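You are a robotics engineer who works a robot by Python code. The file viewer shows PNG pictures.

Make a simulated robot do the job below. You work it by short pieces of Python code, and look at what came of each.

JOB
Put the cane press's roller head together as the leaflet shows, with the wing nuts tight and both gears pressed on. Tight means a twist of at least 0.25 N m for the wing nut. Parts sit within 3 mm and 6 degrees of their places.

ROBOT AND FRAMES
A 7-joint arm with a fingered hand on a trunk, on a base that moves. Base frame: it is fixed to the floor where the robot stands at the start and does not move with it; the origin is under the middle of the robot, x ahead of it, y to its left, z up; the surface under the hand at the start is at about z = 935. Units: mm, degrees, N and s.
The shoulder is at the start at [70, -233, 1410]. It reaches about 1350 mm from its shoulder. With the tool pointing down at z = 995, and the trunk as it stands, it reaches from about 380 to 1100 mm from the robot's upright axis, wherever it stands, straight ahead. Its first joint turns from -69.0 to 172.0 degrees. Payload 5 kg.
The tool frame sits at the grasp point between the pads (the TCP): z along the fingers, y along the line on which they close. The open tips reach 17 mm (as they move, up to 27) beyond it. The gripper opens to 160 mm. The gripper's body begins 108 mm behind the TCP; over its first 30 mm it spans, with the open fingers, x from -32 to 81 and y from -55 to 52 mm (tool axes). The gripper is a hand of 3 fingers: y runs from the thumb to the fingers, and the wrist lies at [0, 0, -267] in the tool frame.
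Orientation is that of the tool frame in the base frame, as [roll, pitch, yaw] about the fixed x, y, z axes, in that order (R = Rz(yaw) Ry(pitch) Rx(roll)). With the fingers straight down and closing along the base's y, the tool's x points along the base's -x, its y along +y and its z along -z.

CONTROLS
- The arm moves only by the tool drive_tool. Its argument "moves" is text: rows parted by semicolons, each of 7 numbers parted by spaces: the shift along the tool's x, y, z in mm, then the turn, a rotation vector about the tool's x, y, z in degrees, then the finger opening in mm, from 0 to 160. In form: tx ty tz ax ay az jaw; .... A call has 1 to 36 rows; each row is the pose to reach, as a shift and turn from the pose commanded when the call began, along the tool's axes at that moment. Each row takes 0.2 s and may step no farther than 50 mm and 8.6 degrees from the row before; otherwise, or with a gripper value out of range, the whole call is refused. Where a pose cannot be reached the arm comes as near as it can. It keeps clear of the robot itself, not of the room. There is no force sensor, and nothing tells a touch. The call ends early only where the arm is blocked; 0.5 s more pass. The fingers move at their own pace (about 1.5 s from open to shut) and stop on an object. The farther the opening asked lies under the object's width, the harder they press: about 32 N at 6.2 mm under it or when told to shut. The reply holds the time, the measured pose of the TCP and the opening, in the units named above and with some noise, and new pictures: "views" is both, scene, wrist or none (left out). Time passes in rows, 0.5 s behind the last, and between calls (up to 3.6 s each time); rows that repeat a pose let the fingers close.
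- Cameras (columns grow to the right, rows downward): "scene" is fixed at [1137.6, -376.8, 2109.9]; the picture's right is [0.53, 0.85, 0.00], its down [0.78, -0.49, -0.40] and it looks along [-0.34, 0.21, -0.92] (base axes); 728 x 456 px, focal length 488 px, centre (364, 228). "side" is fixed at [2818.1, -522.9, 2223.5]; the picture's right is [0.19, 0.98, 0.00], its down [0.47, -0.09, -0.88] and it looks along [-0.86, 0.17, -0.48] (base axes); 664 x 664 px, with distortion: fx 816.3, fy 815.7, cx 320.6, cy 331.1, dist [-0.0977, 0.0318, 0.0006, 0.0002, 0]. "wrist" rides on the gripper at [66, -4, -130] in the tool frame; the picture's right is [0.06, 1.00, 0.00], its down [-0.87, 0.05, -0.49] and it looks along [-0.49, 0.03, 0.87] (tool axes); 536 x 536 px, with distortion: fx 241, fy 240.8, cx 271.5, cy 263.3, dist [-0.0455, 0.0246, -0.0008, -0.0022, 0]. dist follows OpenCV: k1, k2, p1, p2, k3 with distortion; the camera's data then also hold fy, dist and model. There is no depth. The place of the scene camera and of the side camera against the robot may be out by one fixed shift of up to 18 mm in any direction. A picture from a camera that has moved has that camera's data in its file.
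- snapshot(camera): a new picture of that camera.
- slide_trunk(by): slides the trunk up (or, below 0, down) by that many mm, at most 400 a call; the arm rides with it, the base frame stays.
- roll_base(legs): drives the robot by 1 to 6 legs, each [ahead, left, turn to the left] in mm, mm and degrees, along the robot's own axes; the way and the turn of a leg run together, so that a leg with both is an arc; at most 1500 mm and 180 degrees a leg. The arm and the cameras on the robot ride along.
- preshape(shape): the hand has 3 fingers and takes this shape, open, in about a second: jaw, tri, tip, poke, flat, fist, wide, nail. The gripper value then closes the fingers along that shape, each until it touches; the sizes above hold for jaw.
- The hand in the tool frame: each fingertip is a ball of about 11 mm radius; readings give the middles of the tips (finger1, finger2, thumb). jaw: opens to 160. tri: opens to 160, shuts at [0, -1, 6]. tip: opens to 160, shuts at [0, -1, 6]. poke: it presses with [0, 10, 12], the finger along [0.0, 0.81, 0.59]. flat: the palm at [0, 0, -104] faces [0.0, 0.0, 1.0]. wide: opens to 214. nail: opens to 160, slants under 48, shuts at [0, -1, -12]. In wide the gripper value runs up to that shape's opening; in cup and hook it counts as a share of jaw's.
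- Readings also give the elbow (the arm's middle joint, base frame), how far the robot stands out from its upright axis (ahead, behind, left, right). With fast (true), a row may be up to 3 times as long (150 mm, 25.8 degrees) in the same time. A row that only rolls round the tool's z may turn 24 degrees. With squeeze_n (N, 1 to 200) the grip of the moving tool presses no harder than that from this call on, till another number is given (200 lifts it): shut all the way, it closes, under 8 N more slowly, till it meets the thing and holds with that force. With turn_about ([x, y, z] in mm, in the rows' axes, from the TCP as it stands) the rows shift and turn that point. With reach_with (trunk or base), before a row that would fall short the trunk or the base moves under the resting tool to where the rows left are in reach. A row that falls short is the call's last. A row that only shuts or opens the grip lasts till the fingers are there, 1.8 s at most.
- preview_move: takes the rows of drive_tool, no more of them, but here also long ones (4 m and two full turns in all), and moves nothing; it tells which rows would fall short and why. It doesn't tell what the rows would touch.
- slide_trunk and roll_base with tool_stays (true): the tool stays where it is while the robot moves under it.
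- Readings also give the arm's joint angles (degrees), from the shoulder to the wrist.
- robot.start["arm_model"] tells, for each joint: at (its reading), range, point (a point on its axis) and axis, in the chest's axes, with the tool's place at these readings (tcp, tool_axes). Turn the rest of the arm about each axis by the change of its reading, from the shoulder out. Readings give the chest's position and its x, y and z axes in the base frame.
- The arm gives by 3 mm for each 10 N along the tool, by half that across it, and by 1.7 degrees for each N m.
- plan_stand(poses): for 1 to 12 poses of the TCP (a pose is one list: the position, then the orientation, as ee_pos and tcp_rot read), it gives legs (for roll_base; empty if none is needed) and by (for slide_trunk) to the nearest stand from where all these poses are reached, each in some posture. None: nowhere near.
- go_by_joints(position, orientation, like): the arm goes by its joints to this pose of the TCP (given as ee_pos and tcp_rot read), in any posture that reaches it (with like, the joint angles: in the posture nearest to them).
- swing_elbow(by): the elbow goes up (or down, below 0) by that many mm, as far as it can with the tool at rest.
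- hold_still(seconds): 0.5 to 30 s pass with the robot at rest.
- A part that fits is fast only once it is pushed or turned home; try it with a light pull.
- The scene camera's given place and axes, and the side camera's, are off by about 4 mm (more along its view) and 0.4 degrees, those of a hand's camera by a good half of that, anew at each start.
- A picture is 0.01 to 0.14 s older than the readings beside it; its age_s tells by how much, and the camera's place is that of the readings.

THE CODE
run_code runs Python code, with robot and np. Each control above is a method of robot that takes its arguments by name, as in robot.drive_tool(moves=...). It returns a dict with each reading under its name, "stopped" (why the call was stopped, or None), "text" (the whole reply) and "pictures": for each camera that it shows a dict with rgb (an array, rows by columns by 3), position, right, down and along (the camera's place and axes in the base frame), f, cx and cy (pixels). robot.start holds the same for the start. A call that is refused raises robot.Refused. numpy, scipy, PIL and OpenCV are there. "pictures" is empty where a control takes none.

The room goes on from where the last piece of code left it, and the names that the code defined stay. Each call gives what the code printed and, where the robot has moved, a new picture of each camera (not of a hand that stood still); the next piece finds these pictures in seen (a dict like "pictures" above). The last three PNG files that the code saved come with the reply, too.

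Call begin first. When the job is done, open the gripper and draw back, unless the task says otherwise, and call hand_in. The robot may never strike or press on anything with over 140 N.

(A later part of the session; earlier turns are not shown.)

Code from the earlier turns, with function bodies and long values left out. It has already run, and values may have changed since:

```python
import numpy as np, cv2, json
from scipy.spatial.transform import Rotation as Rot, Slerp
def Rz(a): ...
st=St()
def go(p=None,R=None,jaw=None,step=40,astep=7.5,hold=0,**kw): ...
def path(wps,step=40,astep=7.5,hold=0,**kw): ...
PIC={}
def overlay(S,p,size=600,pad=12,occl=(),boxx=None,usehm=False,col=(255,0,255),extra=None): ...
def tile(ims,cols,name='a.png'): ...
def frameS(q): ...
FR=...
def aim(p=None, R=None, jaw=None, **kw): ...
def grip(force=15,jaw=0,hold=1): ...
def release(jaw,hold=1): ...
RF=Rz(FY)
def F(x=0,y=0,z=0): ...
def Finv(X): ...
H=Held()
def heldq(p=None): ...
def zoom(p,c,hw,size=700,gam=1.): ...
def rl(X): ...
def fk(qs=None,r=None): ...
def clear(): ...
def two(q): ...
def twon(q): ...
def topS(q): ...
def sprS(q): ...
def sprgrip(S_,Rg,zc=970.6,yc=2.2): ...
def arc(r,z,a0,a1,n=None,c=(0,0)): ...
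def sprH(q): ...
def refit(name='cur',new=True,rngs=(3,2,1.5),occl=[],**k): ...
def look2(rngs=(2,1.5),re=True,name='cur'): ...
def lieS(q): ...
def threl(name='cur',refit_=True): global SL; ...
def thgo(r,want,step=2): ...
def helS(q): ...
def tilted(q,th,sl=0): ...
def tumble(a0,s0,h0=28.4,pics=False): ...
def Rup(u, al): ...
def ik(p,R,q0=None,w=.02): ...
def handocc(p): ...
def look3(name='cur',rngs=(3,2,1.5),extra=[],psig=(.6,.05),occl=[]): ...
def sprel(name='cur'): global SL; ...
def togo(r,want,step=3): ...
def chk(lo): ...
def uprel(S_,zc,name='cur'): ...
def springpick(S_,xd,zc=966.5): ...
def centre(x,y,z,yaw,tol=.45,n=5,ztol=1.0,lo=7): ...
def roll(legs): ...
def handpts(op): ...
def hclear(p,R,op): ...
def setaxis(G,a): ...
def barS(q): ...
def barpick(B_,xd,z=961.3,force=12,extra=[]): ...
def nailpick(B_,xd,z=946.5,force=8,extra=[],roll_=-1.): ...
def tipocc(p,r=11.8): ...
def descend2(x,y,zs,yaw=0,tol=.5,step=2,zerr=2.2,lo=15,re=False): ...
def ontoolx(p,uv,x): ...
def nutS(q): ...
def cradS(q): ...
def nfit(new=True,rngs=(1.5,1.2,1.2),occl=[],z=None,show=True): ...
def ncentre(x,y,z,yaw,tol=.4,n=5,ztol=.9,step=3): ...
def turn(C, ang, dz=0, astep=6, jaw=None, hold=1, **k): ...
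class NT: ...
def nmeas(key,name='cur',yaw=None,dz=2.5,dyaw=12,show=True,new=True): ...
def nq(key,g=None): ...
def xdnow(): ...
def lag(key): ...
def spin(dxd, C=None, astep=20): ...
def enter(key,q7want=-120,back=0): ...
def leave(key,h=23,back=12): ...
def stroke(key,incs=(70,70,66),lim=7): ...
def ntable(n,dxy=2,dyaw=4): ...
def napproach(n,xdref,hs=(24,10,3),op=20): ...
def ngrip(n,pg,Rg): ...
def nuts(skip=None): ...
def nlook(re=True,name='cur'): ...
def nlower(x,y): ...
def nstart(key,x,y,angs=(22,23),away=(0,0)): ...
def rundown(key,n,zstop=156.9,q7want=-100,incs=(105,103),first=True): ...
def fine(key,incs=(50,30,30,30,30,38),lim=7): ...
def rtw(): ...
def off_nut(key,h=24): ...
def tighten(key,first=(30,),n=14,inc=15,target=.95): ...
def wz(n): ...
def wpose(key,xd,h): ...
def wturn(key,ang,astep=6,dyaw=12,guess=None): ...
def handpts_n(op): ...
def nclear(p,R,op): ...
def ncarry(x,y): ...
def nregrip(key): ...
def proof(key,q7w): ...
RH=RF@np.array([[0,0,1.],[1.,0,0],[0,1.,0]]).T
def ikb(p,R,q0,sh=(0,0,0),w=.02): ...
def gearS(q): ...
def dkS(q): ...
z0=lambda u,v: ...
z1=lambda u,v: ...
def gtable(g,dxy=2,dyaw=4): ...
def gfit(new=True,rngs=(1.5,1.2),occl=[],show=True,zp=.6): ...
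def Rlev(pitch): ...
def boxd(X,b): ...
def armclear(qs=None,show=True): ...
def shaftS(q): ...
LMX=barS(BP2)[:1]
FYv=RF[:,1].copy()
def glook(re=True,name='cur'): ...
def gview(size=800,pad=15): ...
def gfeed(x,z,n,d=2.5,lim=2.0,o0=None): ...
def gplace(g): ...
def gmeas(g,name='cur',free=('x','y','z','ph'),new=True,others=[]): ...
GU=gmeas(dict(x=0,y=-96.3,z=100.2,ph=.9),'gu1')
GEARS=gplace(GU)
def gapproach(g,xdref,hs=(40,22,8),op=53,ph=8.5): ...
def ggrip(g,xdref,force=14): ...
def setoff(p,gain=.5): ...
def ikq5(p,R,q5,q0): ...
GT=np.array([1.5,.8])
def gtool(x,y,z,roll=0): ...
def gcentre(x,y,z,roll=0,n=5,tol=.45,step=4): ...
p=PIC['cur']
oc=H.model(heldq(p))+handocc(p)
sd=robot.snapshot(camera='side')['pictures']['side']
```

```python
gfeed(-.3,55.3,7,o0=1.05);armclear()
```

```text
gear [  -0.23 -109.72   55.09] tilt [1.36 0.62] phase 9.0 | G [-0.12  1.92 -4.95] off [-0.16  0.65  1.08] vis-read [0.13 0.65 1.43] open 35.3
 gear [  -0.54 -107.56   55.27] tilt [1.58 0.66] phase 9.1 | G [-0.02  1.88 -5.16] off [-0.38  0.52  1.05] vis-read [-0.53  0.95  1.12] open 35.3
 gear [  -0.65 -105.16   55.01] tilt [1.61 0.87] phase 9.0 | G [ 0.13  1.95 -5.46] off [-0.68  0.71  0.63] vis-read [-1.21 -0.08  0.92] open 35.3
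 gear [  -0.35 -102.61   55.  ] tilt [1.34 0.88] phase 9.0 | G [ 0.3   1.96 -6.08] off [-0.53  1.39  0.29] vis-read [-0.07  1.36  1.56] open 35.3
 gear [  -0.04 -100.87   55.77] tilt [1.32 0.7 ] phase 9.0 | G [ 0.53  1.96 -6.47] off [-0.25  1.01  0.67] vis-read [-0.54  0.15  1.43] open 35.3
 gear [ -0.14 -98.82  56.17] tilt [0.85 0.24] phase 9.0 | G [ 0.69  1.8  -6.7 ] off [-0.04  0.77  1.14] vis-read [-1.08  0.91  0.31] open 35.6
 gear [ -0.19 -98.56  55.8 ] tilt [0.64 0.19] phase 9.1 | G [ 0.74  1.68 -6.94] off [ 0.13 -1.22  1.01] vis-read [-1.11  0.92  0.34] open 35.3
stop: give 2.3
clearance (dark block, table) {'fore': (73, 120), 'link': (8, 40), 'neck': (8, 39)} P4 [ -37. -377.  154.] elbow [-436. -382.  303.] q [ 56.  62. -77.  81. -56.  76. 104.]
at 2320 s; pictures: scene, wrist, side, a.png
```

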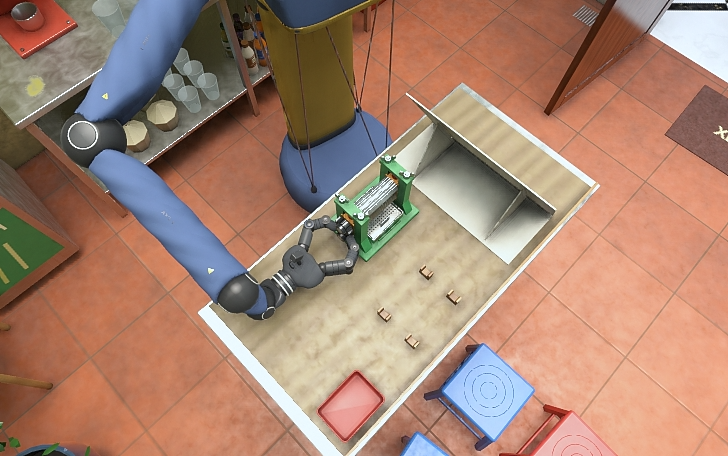

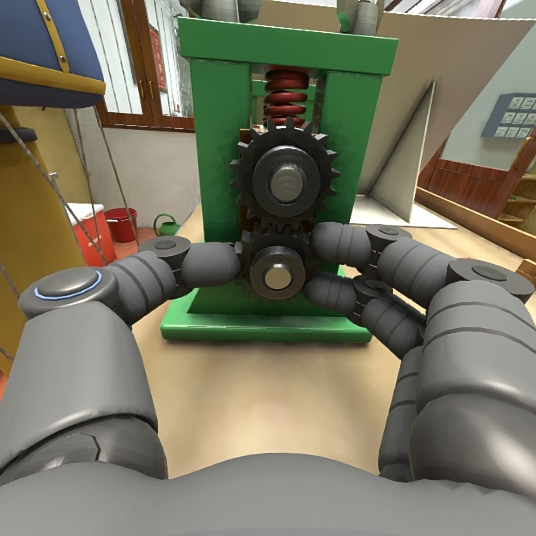

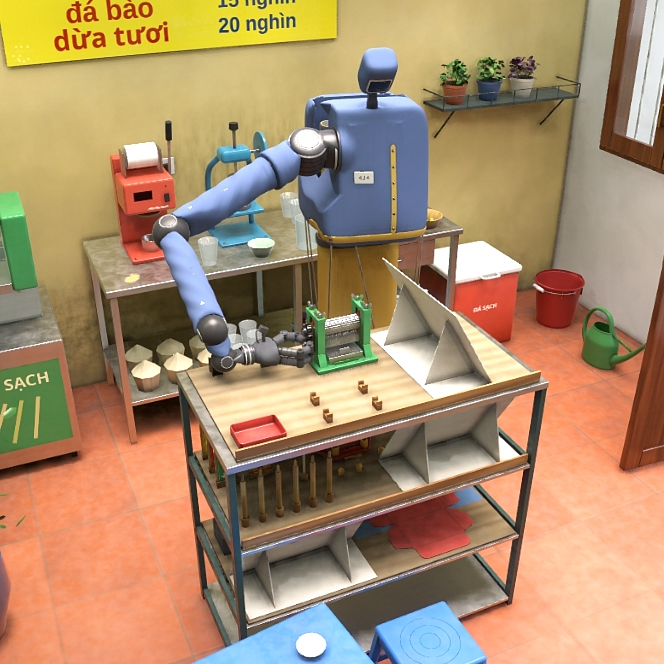

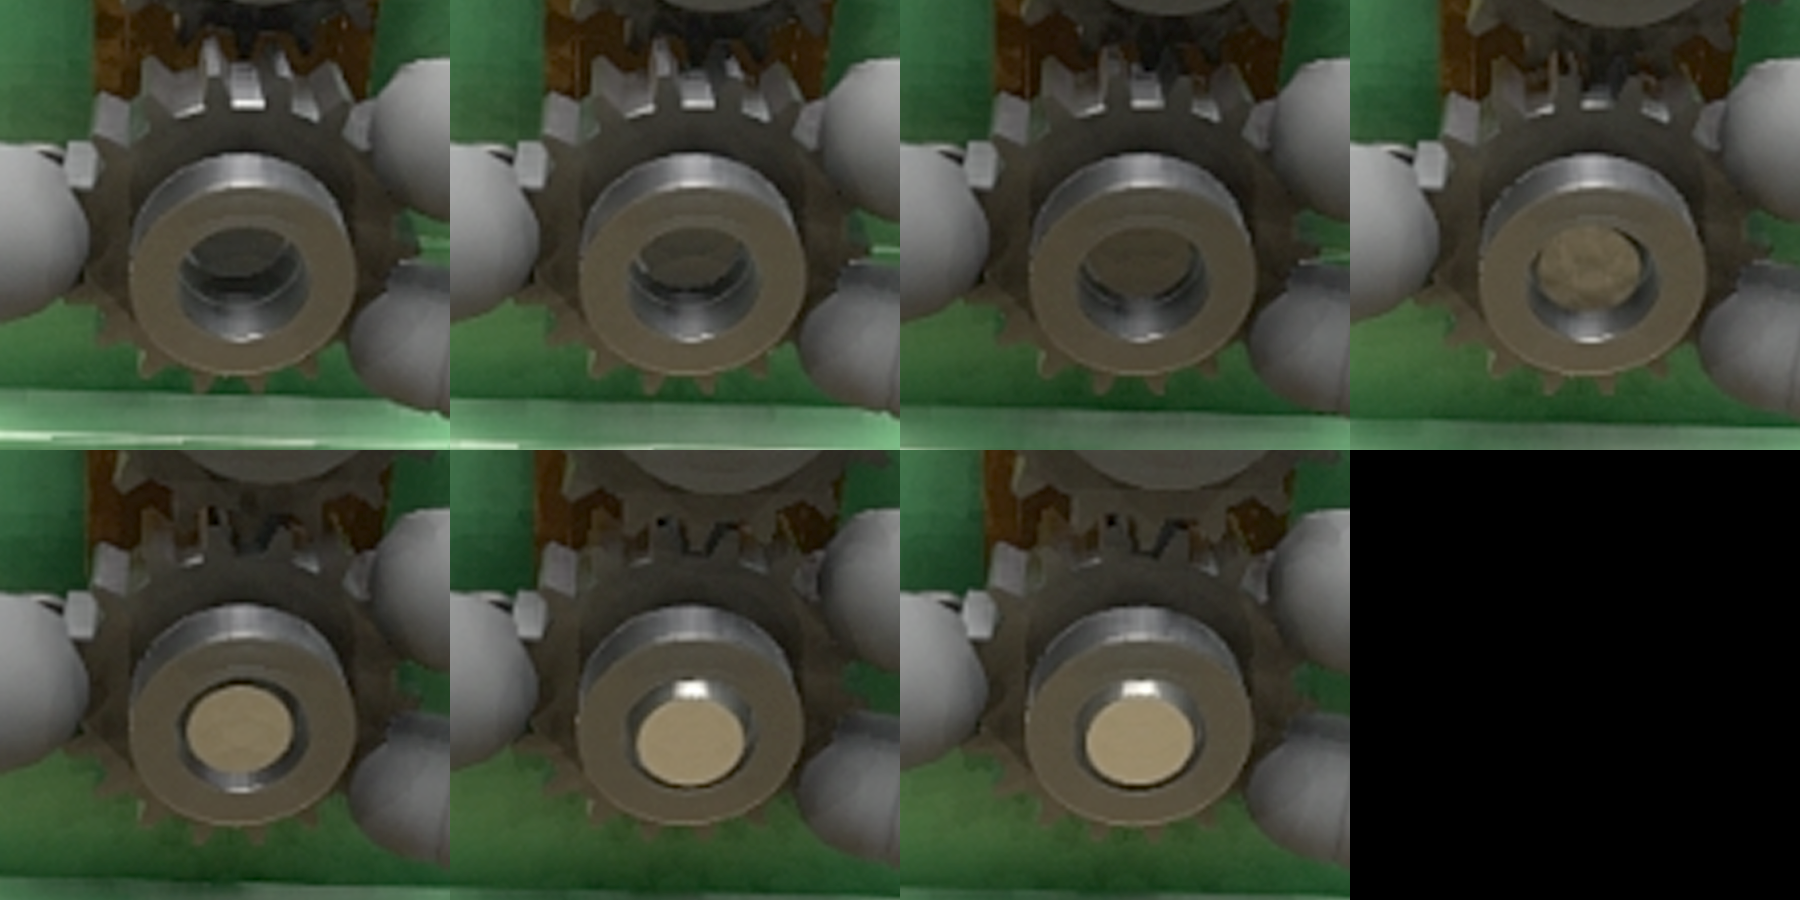

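```python
H.G=(np.array([-.2,1.88,-4.75]),H.G[1])
grip(30);glook(False)
ims=[zoom('cur',(274,245),75,450,gam=.6)]
for i in range(5):
    go(st.p+2*FYv,step=1.,hold=2,verbose=False);chk(28);glook(False);ims.append(zoom('cur',(274,245),75,450,gam=.6))
    give=1.05-(st.off@RF)[1];print('  give %.1f'%give,np.array(st.last['fingertips'])[:,2])
    if give>7.8: break
tile(ims,3);armclear()
```

```text
grip: open 35.5 tips [ 14.9  28.  -11.5 -14.   29.  -10.9   0.1 -29.1 -13.2] pos err [ 0.84 -0.98 -0.35]
 gear [  0.07 -96.24  54.8 ] tilt [0.57 0.18] phase 9.2 | G [-0.2   1.88 -4.75] off [ 0.12 -1.06  1.  ] vis-read [-0.27  0.18  1.29] open 35.5
 gear [ -0.02 -95.78  54.21] tilt [0.4  0.11] phase 9.1 | G [-0.2   1.88 -4.75] off [ 0.05 -2.59  0.42] vis-read [-0.4   0.66  1.13] open 35.5
  give 3.6 [-11.5 -10.9 -15.2]
 gear [ -0.13 -95.65  54.32] tilt [0.42 0.23] phase 9.1 | G [-0.2   1.88 -4.75] off [-0.07 -4.47  0.51] vis-read [0.16 0.72 1.24] open 35.7
  give 5.5 [-11.5 -12.5 -15.2]
 gear [ -0.09 -95.46  54.29] tilt [0.33 0.19] phase 9.1 | G [-0.2   1.88 -4.75] off [-0.02 -6.28  0.49] vis-read [0.08 0.74 1.13] open 36.0
  give 7.3 [-11.5 -12.5 -15.2]
 gear [ -0.23 -95.5   54.77] tilt [0.3  0.26] phase 9.1 | G [-0.2   1.88 -4.75] off [-0.16 -8.31  0.96] vis-read [-0.16  0.47  1.02] open 36.3
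  give 9.4 [-13.1 -12.5 -15.2]
clearance (dark block, table) {'fore': (71, 118), 'link': (5, 39), 'neck': (5, 37)} P4 [ -41. -377.  152.] elbow [-441. -385.  298.] q [ 54.  63. -75.  82. -55.  75. 105.]
at 2324 s; pictures: scene, wrist, side, a.png
```

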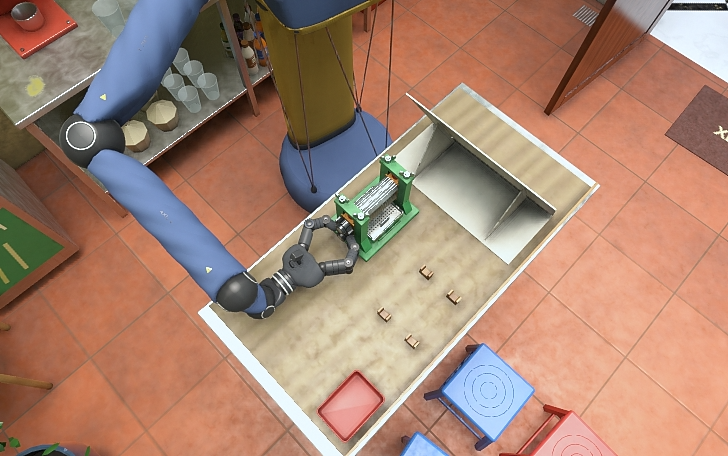

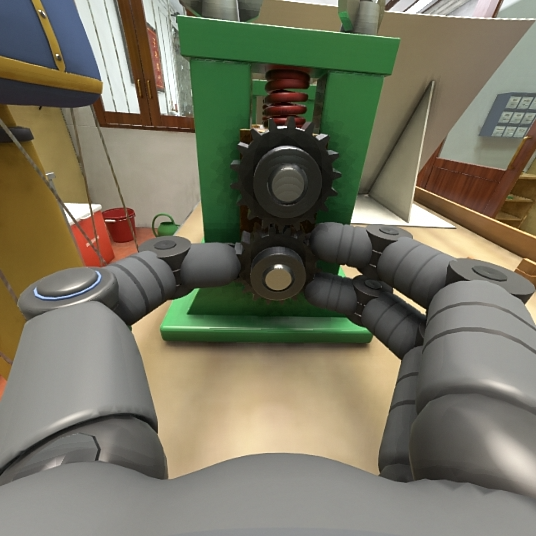

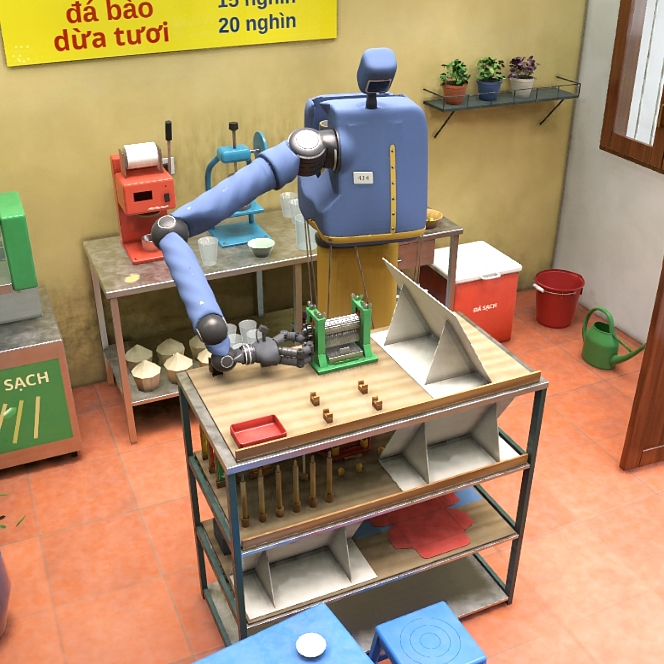

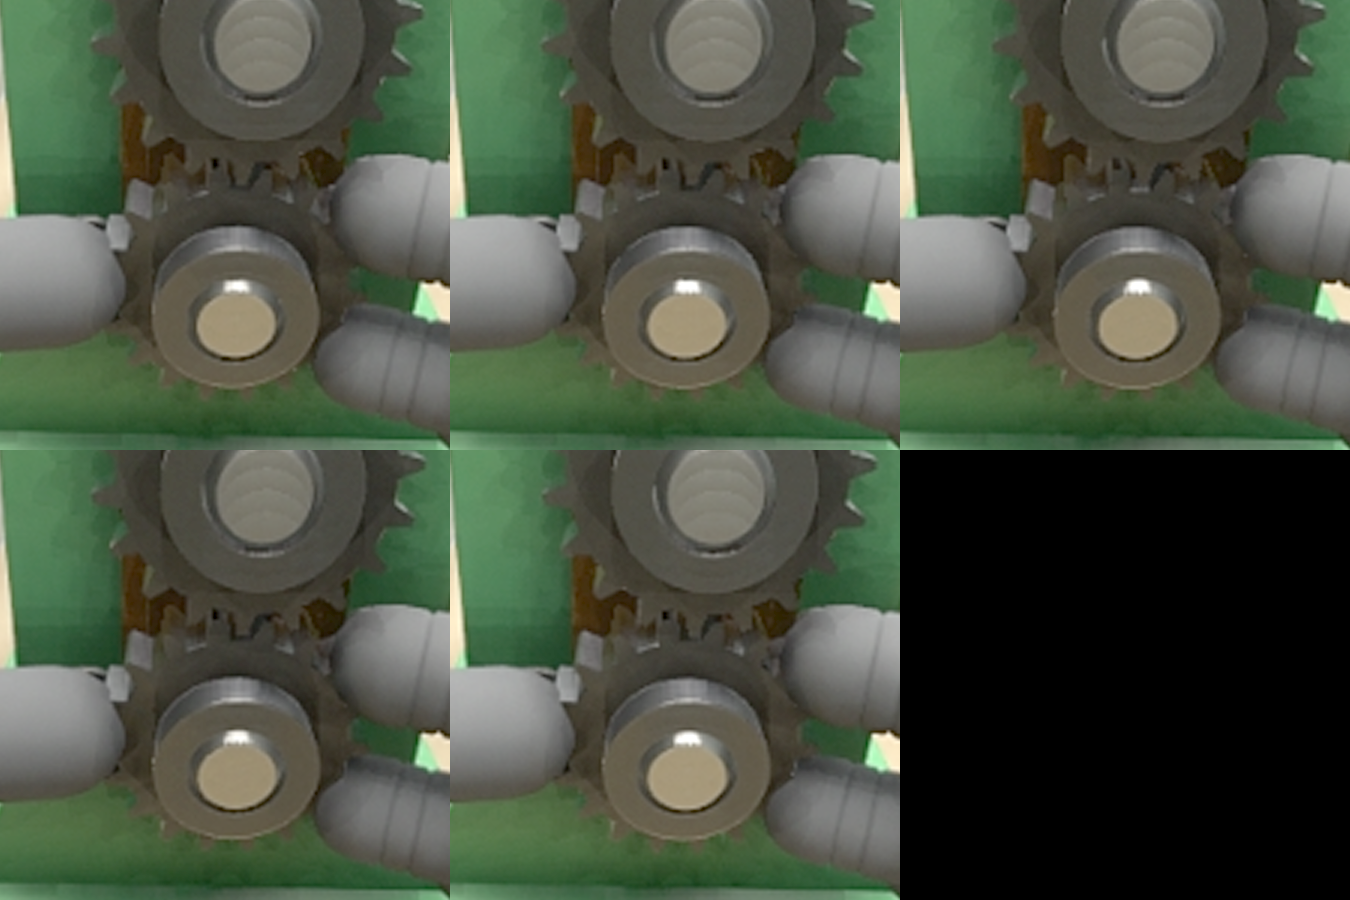

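```python
ims=[]
for d in (-5,-4.4,-1,-1,-1):
    go(st.p+d*FYv,step=1.5,hold=2,verbose=False);chk(28);glook(False);ims.append(zoom('cur',(274,245),75,450,gam=.6))
    give=1.05-(st.off@RF)[1];print('  give %.1f'%give,np.array(st.last['fingertips'])[:,2])
tile(ims,3)
```

```text
gear [ -0.15 -95.77  54.75] tilt [0.4  0.22] phase 9.1 | G [-0.2   1.88 -4.75] off [-0.08 -3.58  0.95] vis-read [-0.58  0.22  0.47] open 35.7
  give 4.6 [-11.5 -12.5 -15.2]
 gear [ -0.17 -96.04  54.76] tilt [0.66 0.14] phase 9.1 | G [-0.2   1.88 -4.75] off [-0.13  0.54  0.96] vis-read [-0.53  0.26  0.52] open 35.3
  give 0.5 [-11.5 -12.5 -13.9]
 gear [ -0.73 -96.37  54.25] tilt [0.68 0.12] phase 9.1 | G [-0.2   1.88 -4.75] off [-0.69  1.21  0.45] vis-read [0.86 0.65 0.97] open 34.8
  give -0.2 [-11.5 -11.  -13.5]
 gear [ -0.94 -96.77  54.27] tilt [0.69 0.11] phase 9.1 | G [-0.2   1.88 -4.75] off [-0.9   1.81  0.47] vis-read [0.76 0.62 0.96] open 34.4
  give -0.8 [-11.5 -11.  -13.5]
 gear [ -0.95 -97.21  54.78] tilt [0.72 0.14] phase 9.1 | G [-0.2   1.88 -4.75] off [-0.91  2.37  0.99] vis-read [0.32 0.55 1.27] open 34.4
  give -1.3 [-11.5 -11.  -13.5]
at 2329 s; pictures: scene, wrist, side, a.png
```

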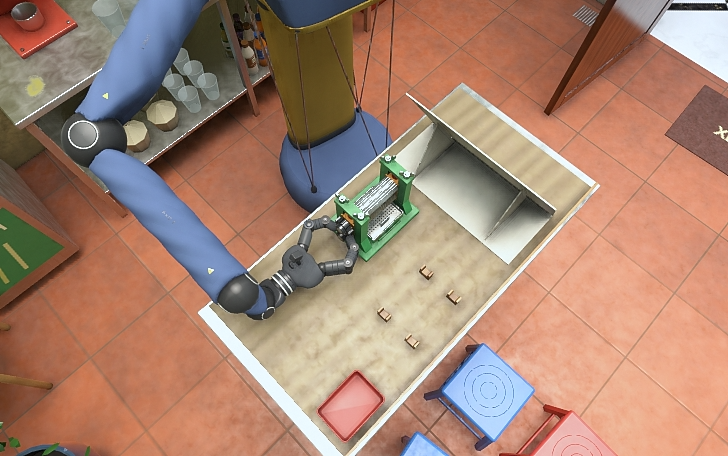

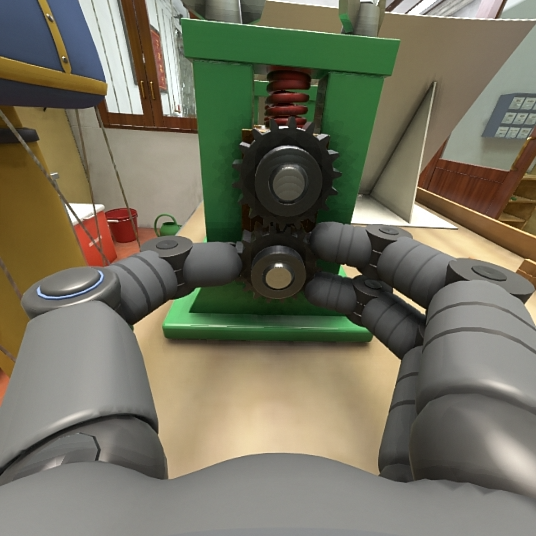

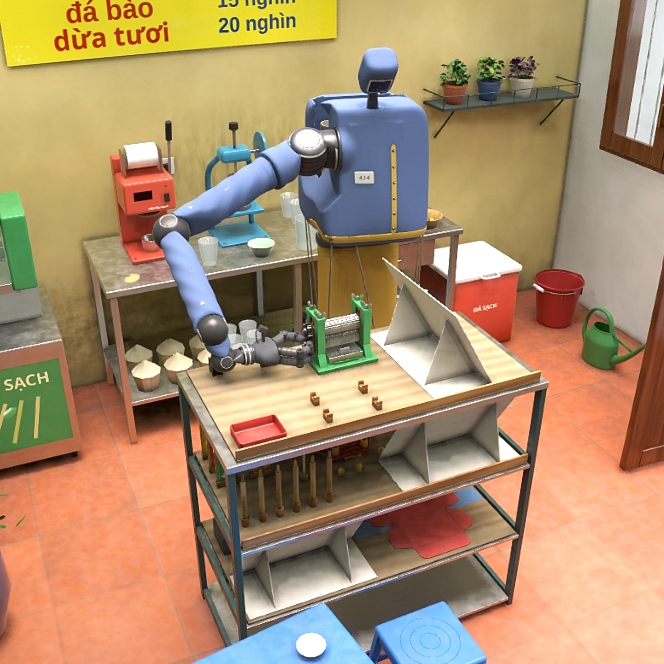

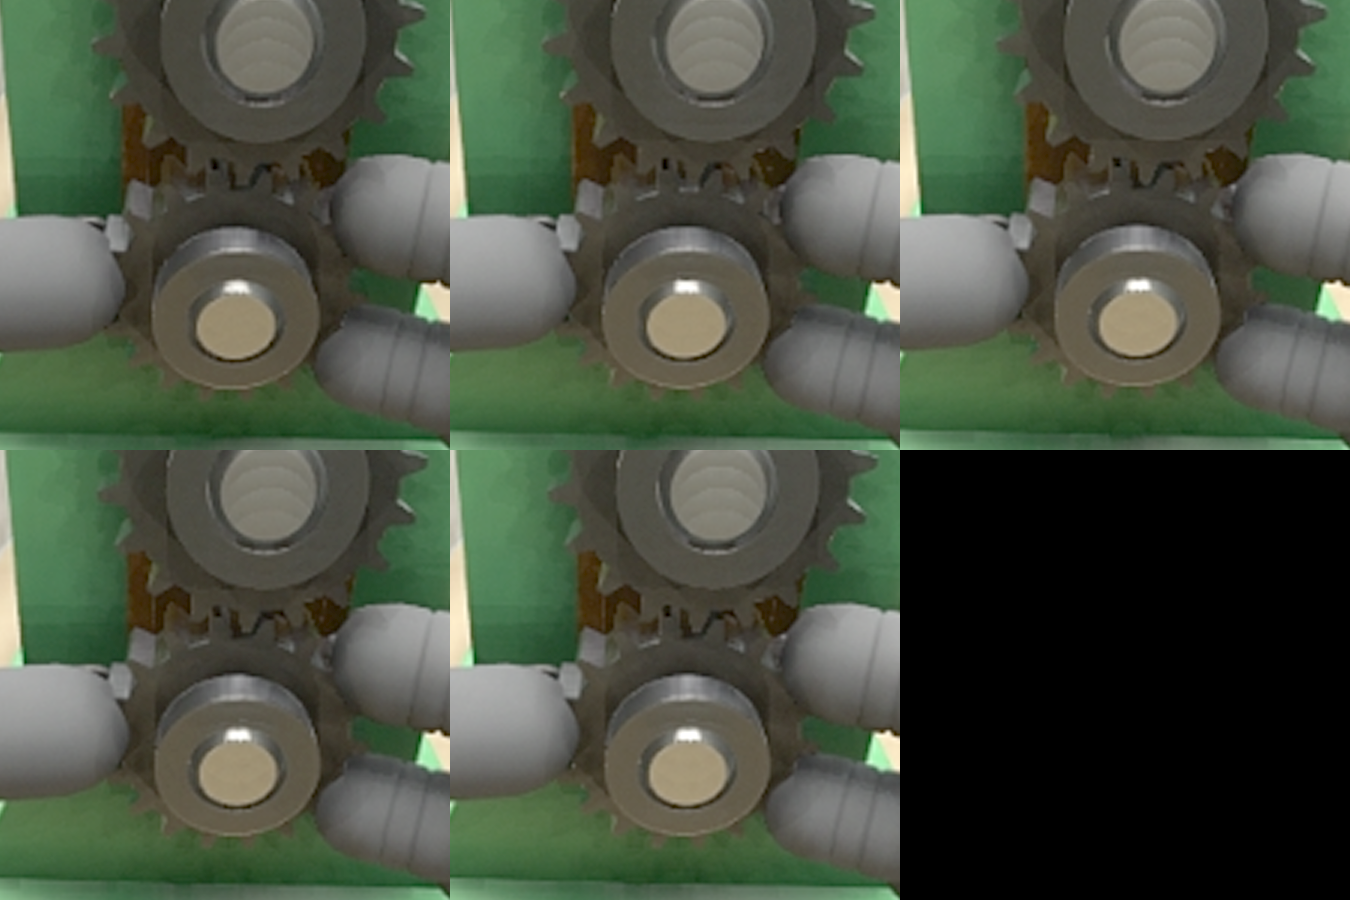

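```python
ims=ims[:1]
for d in (-1,-1):
    go(st.p+d*FYv,step=1.5,hold=2,verbose=False);glook(False);ims.append(zoom('cur',(274,245),75,450,gam=.6))
    give=1.05-(st.off@RF)[1];print('  give %.1f'%give,np.array(st.last['fingertips'])[:,2])
tile(ims,3)
GL=dict(x=-.2,y=-96.2,z=54.8,ph=9.1)
gl=gmeas(GL,new=False,others=GEARS)
```

```text
gear [ -1.02 -98.95  54.35] tilt [0.84 0.05] phase 9.2 | G [-0.2   1.88 -4.75] off [-1.    1.62  0.56] vis-read [-0.22  0.88  1.33] open 34.4
  give -0.6 [-11.5 -11.  -13.5]
 gear [ -1.08 -99.17  54.36] tilt [0.69 0.09] phase 9.1 | G [-0.2   1.88 -4.75] off [-1.04  2.41  0.56] vis-read [-0.3   0.89  1.34] open 34.4
  give -1.4 [-11.5 -11.  -13.5]
n 192 med 0.33 x=-0.10(0.13) y=-97.13(0.64) z=53.80(0.32) ph=7.94(0.28)
at 2331 s; pictures: scene, wrist, side, a.png
```

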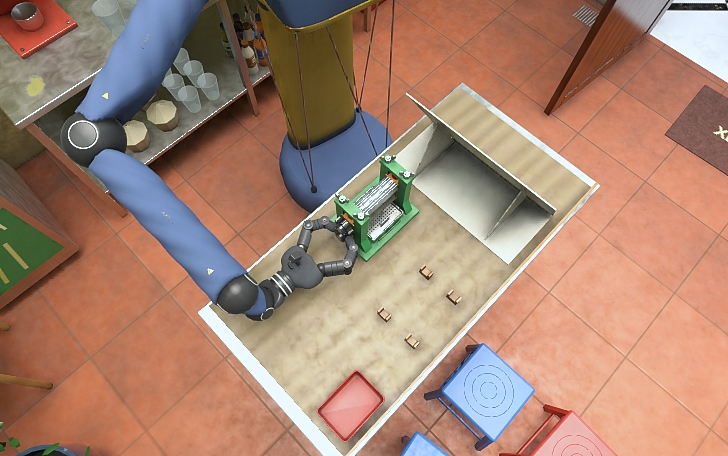

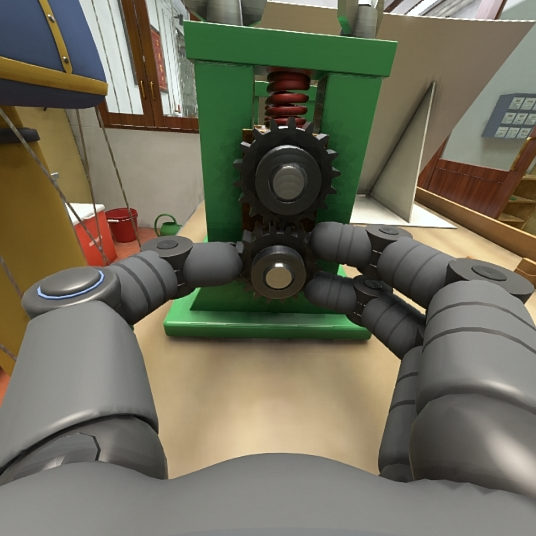

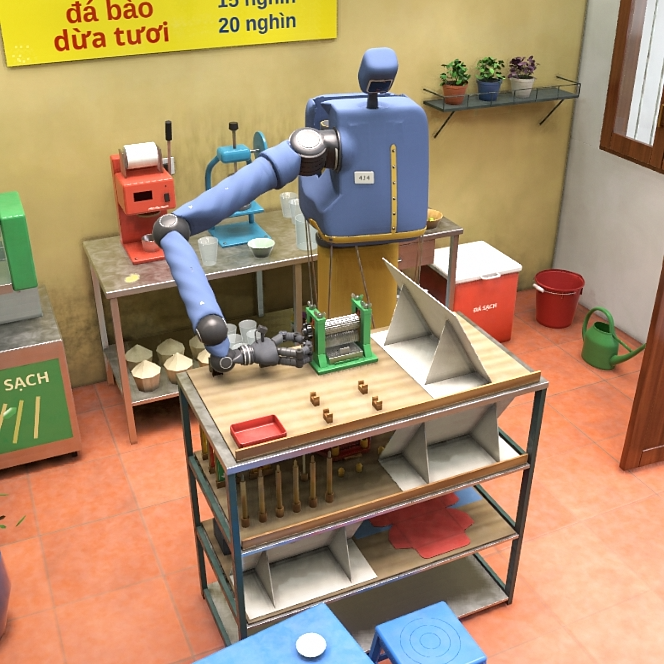

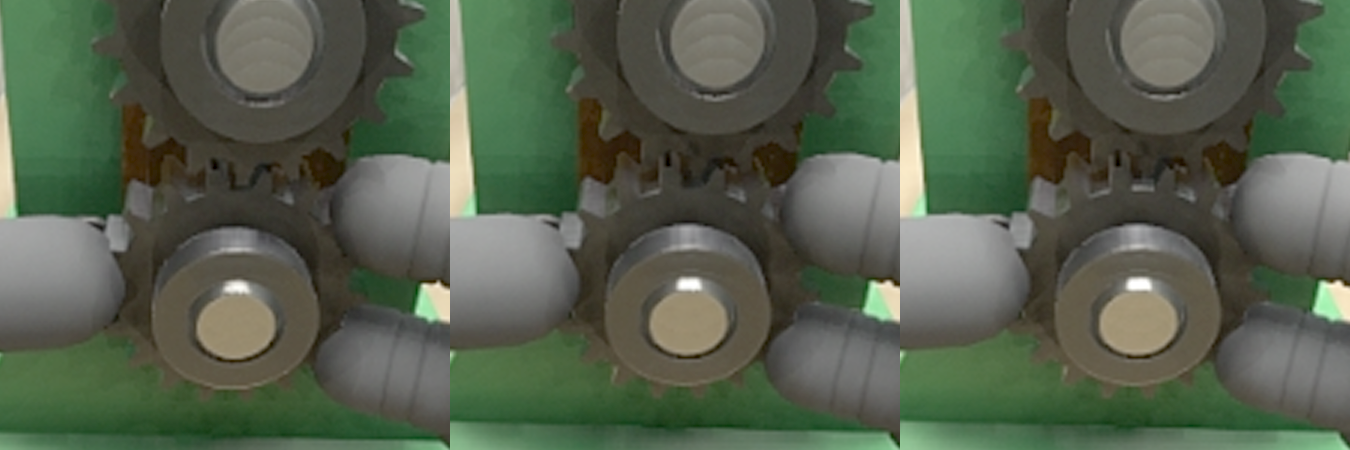

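```python
ims=ims[:1]
go(st.p-1.2*FYv,step=1.5,hold=2,verbose=False);glook(False);ims.append(zoom('cur',(274,245),75,450,gam=.6));print('  give %.1f'%(1.05-(st.off@RF)[1]))
for d in (3,3,2.5,2.5,2.5,2):
    go(st.p+d*FYv,step=1.2,hold=2,verbose=False);chk(28);glook(False);ims.append(zoom('cur',(274,245),75,450,gam=.6))
    give=1.05-(st.off@RF)[1];print('  give %.1f'%give,np.array(st.last['fingertips'])[:,2])
    if give>6.8: break
tile(ims,4)
```

```text
gear [ -1.18 -99.25  54.3 ] tilt [0.75 0.09] phase 9.1 | G [-0.2   1.88 -4.75] off [-1.14  3.53  0.5 ] vis-read [-0.25  0.98  1.27] open 34.3
  give -2.5
 gear [ -1.29 -99.11  54.26] tilt [0.68 0.11] phase 9.1 | G [-0.2   1.88 -4.75] off [-1.25  0.67  0.47] vis-read [-0.2   0.98  1.27] open 34.5
  give 0.4 [-11.5 -11.  -13.5]
 gear [ -1.29 -98.91  54.23] tilt [0.56 0.13] phase 9.1 | G [-0.2   1.88 -4.75] off [-1.24 -2.13  0.43] vis-read [-0.2   0.62  1.29] open 34.6
  give 3.2 [-11.5 -11.  -13.5]
 gear [ -1.23 -96.72  54.82] tilt [0.59 0.3 ] phase 9.1 | G [-0.2   1.88 -4.75] off [-1.18 -2.44  1.01] vis-read [-0.18  0.65  0.6 ] open 34.6
  give 3.5 [-11.5 -11.  -13.5]
 gear [ -1.38 -96.51  54.79] tilt [0.5  0.27] phase 9.1 | G [-0.2   1.88 -4.75] off [-1.32 -4.72  0.98] vis-read [-0.21  0.68  0.6 ] open 34.7
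  give 5.8 [-11.5 -11.  -13.5]
 gear [ -1.05 -96.04  54.78] tilt [0.5  0.26] phase 9.1 | G [-0.2   1.88 -4.75] off [-1.   -6.76  0.97] vis-read [-1.05 -0.02  0.64] open 35.7
  give 7.8 [-11.5 -11.  -13.5]
at 2337 s; pictures: scene, wrist, side, a.png
```

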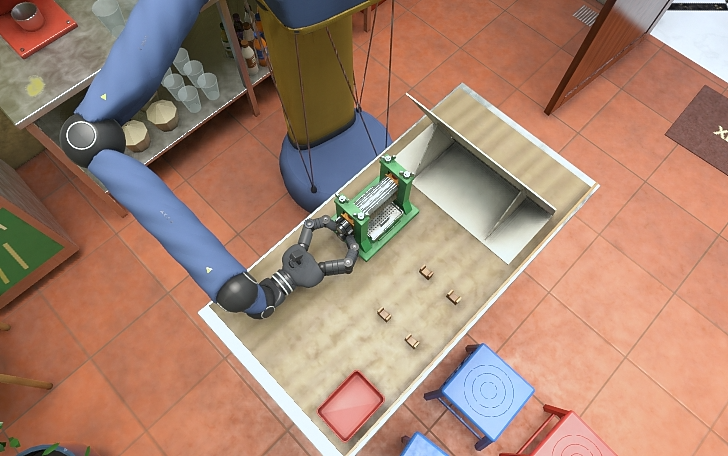

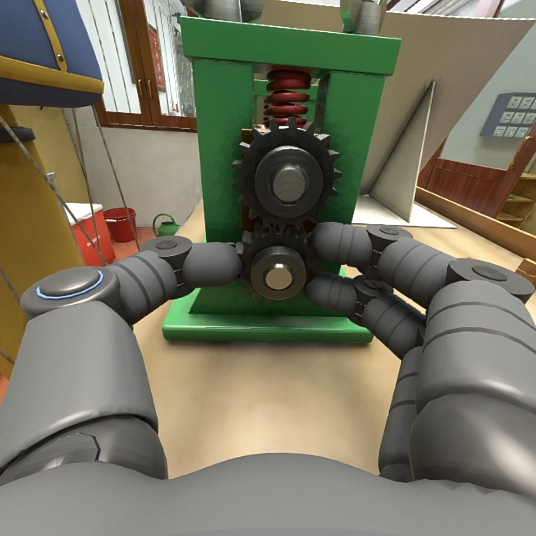

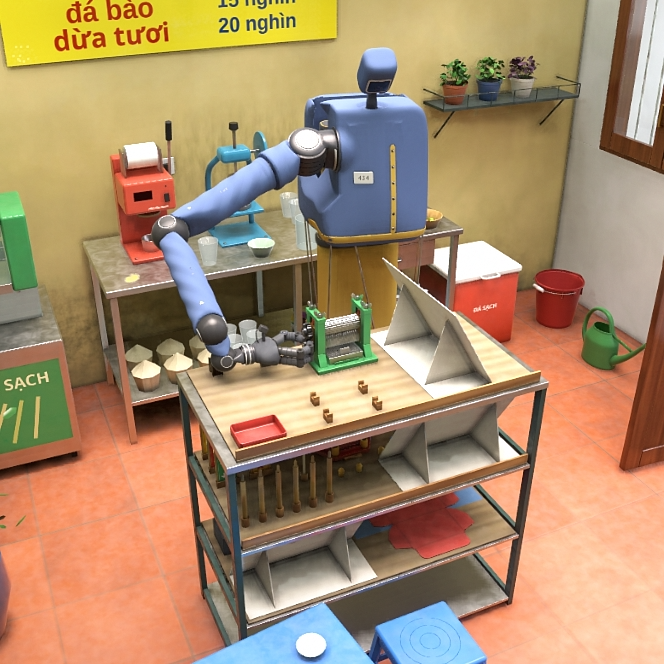

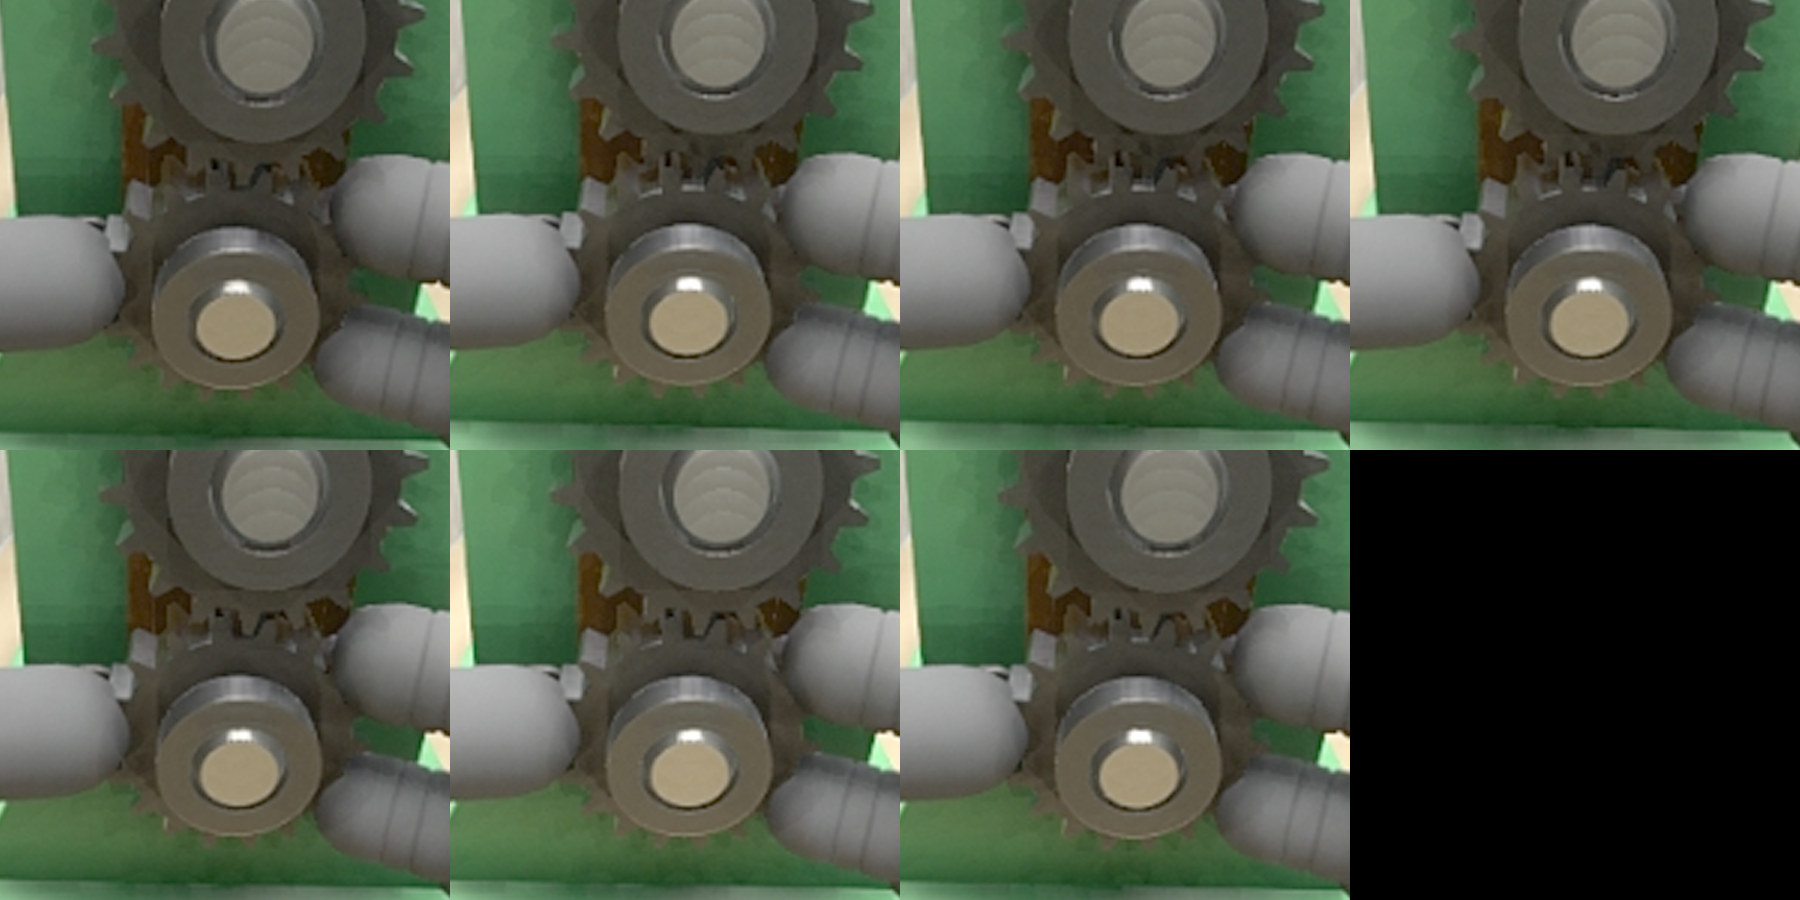

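```python
go(st.p-7.6*FYv,step=1.5,hold=2,verbose=False);glook(False);print('give',1.05-(st.off@RF)[1])
release(48,hold=2);H.model=None
go(st.p-12*FYv,step=3,hold=0,verbose=False);go(st.p-16*FYv+np.array([0,0,4.]),step=5,hold=2)
armclear()
p=look3('cur',extra=LMX,occl=nuts()+GEARS+gplace(GL))
gl=gmeas(GL,new=False,others=GEARS);gu=gmeas(GU,new=False,others=gplace(gl))
tile([overlay(gplace(gl)+gplace(gu),'cur',700,occl=handocc(p),boxx=(280,205,85)),zoom('cur',(280,205),85,700,gam=.6)],2)
```

```text
gear [ -0.88 -96.66  54.79] tilt [0.59 0.2 ] phase 9.1 | G [-0.2   1.88 -4.75] off [-0.84  0.22  0.99] vis-read [-0.39  0.53  0.72] open 34.9
give 0.8338201587834576
release: open 48.5
t 2342.6 pos [ 739.1 -192.7 1019.4] err [ 0.74 -1.9   0.55] rerr [ 0.14 -0.16 -0.12] open 48.5 q [ 60.9  62.4 -83.4  77.5 -58.7  79.7  99. ] stop None
clearance (dark block, table) {'fore': (82, 127), 'link': (10, 44), 'neck': (10, 43)} P4 [ -31. -397.  161.] elbow [-425. -382.  323.] q [ 61.  62. -83.  78. -59.  80.  99.]
n 253 med 0.27 x=-0.75(0.12) y=-96.79(0.69) z=54.75(0.34) ph=9.20(0.20) 
n 441 med 0.27 x=-0.16(0.06) y=-96.65(0.50) z=100.22(0.07) ph=1.09(0.09)
at 2343 s; pictures: scene, wrist, side, a.png
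```

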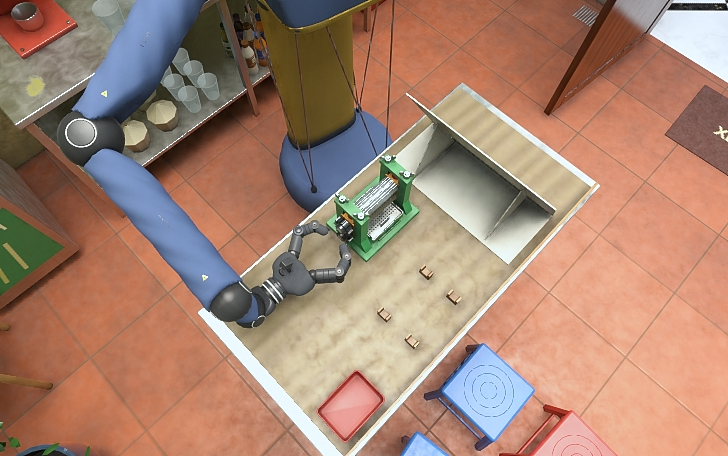

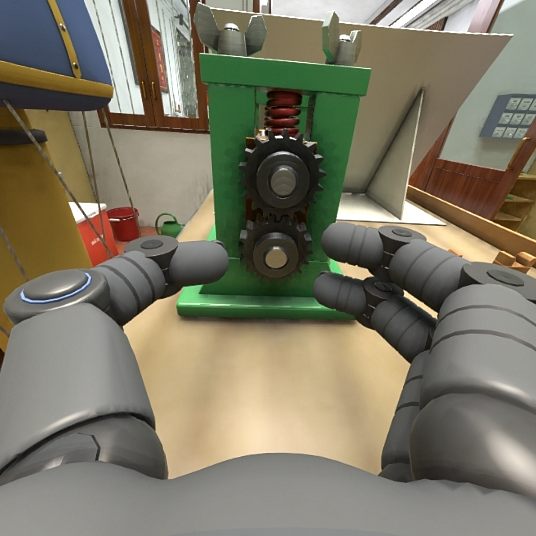

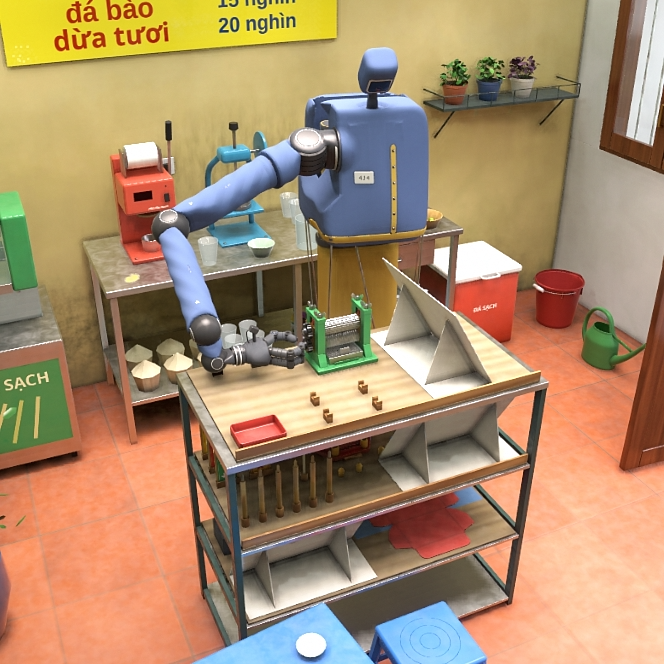

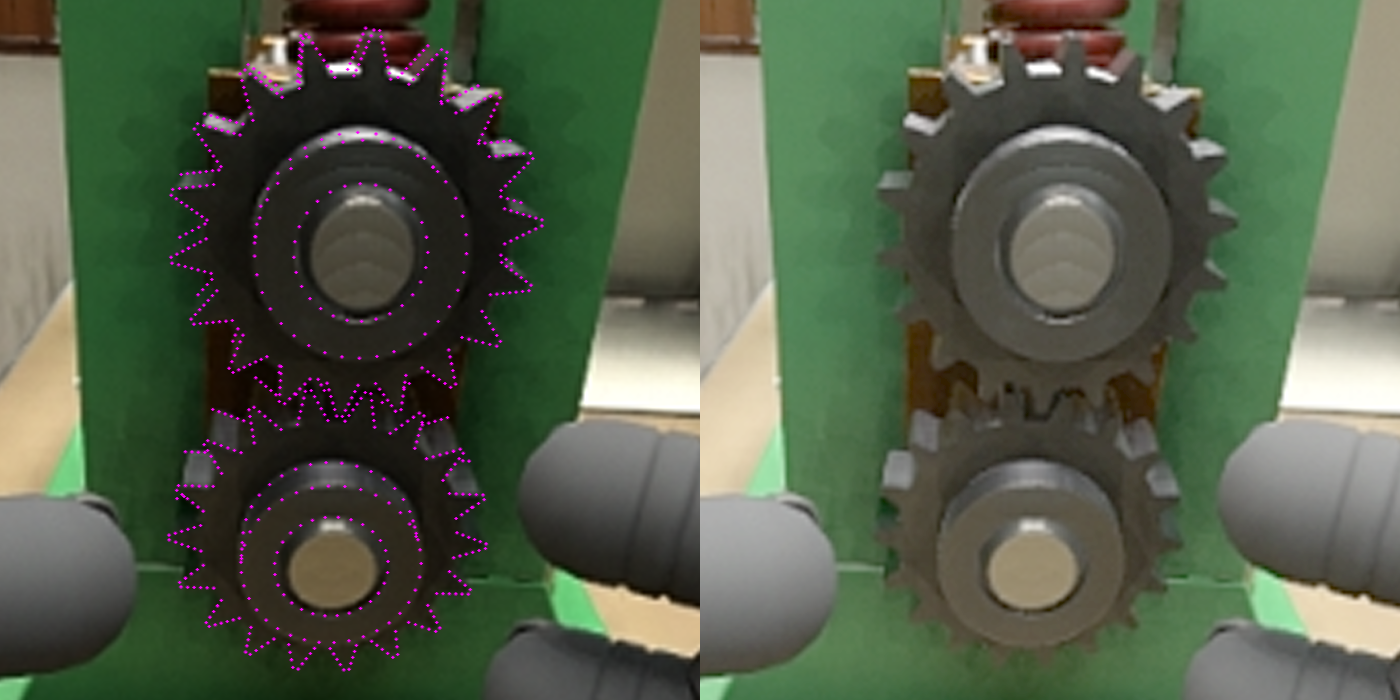

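```python
GL=gl;GEARS=gplace(gu)+gplace(gl)
st.off=np.zeros(3);st.roff=np.eye(3)
print(Finv(st.p))
path([(F(0,-140,80),RH,48),(F(0,-175,115),RH,48)],step=10,astep=3);armclear()
path([(F(20,-200,150),Rlev(70),48),(F(60,-210,200),Rlev(35),48),(F(100,-180,300),Rlev(0),48)],step=25,astep=6,hold=1);armclear()
print(list(PIC.keys()))
```

```text
[  -1.76 -120.06   57.9 ]
t 2345.2 pos [ 750.3 -243.5 1076.7] err [-1.8   0.52  0.74] rerr [ 0.25 -0.16  0.06] open 48.5 q [  79.3   62.2 -106.1   73.7  -58.4   91.9   95.4] stop None
clearance (dark block, table) {'fore': (141, 179), 'link': (70, 94), 'neck': (57, 94)} P4 [ -16. -434.  213.] elbow [-397. -389.  397.] q [  79.   62. -106.   74.  -58.   92.   95.]
t 2349.2 pos [ 852.  -227.3 1259.4] err [ 1.23 -0.29 -1.56] rerr [ 0.02 -0.1  -0.14] open 48.5 q [ 130.3   44.1 -130.1   95.7  -77.4   26.2  121.8] stop None
clearance (dark block, table) {'fore': (614, 622), 'link': (545, 547), 'neck': (494, 492)} P4 [  71. -142.  656.] elbow [-321. -296.  720.] q [ 130.   44. -130.   96.  -77.   26.  122.]
['L0', 'L1', 'La130', 'La60', 'La210', 'La290', 'La350', 'Lb355', 'Lb290', 'Lb210', 'Lb130', 'Lb85', 'Lc150', 'Lc230', 'Lc320', 'tmp', 'C0', 'C1', 'C2', 'C3', 'C4', 'C5', 'C6', 'C7', 'M0', 'M1', 'M2', 'M3', 'M4', 'M5', 'M6', 'W0', 'F0', 'F1', 'F2', 'F3', 'F4', 'F5', 'F6', 'F7', 'F8', 'F9', 'T0', 'T1', 'T2', 'T3', 'H0', 'H1', 'H2', 'T4', 'cur', 'T5', 'S1', 'T6', 'T7', 'B3a', 'B4a', 'D1', 'Ba', 'Bb', 'R0', 'R1', 'R2', 'R3', 'V1', 'V2', 'V3', 'V4', 'V5', 'V6', 'S0', 'S2', 'S3', 'S4', 'S5', 'U0', 'U1', 'U2', 'U3', 'U4', 'U5', 'S6', 'S7', 'S8', 'A0', 'A1', 'A2', 'A3', 'N60', 'N48', 'N40', 'N32', 'N26', 'N18', 'N10', 'N0', 'A4', 'n2a', 'n2b', 'n2c', 'n1a', 'g2a', 'g2b', 'dk0', 'dk1', 'g1a', 'g1b', 'g1c', 'su1', 'gu1', 'hit']
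at 2349 s; pictures: scene, wrist, side
```

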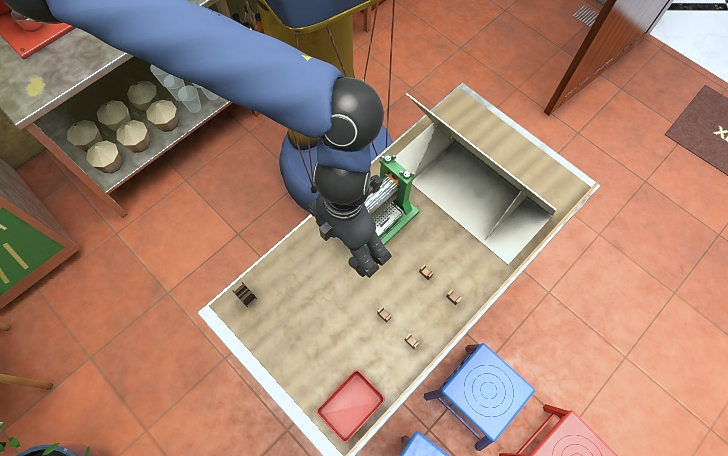

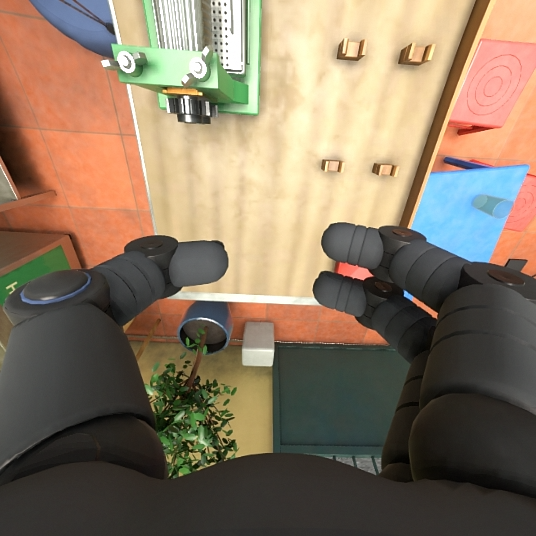

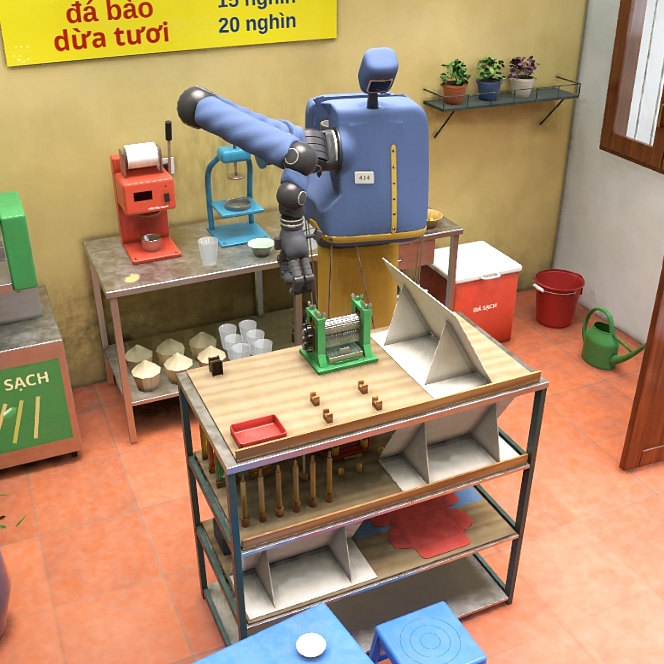

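```python
tile([np.asarray(PIC[k]['rgb']).astype(np.uint8) for k in ['L1','La130','La210','La290','Lb355','Lb210','Lc150','Lc230','Lc320']],3)
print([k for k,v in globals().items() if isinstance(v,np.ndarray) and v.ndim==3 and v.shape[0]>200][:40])
import os;print(sorted(os.listdir('.')))
```

```text
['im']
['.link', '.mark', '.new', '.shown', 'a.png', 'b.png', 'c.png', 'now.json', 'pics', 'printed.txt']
at 2349 s; pictures: a.png
```

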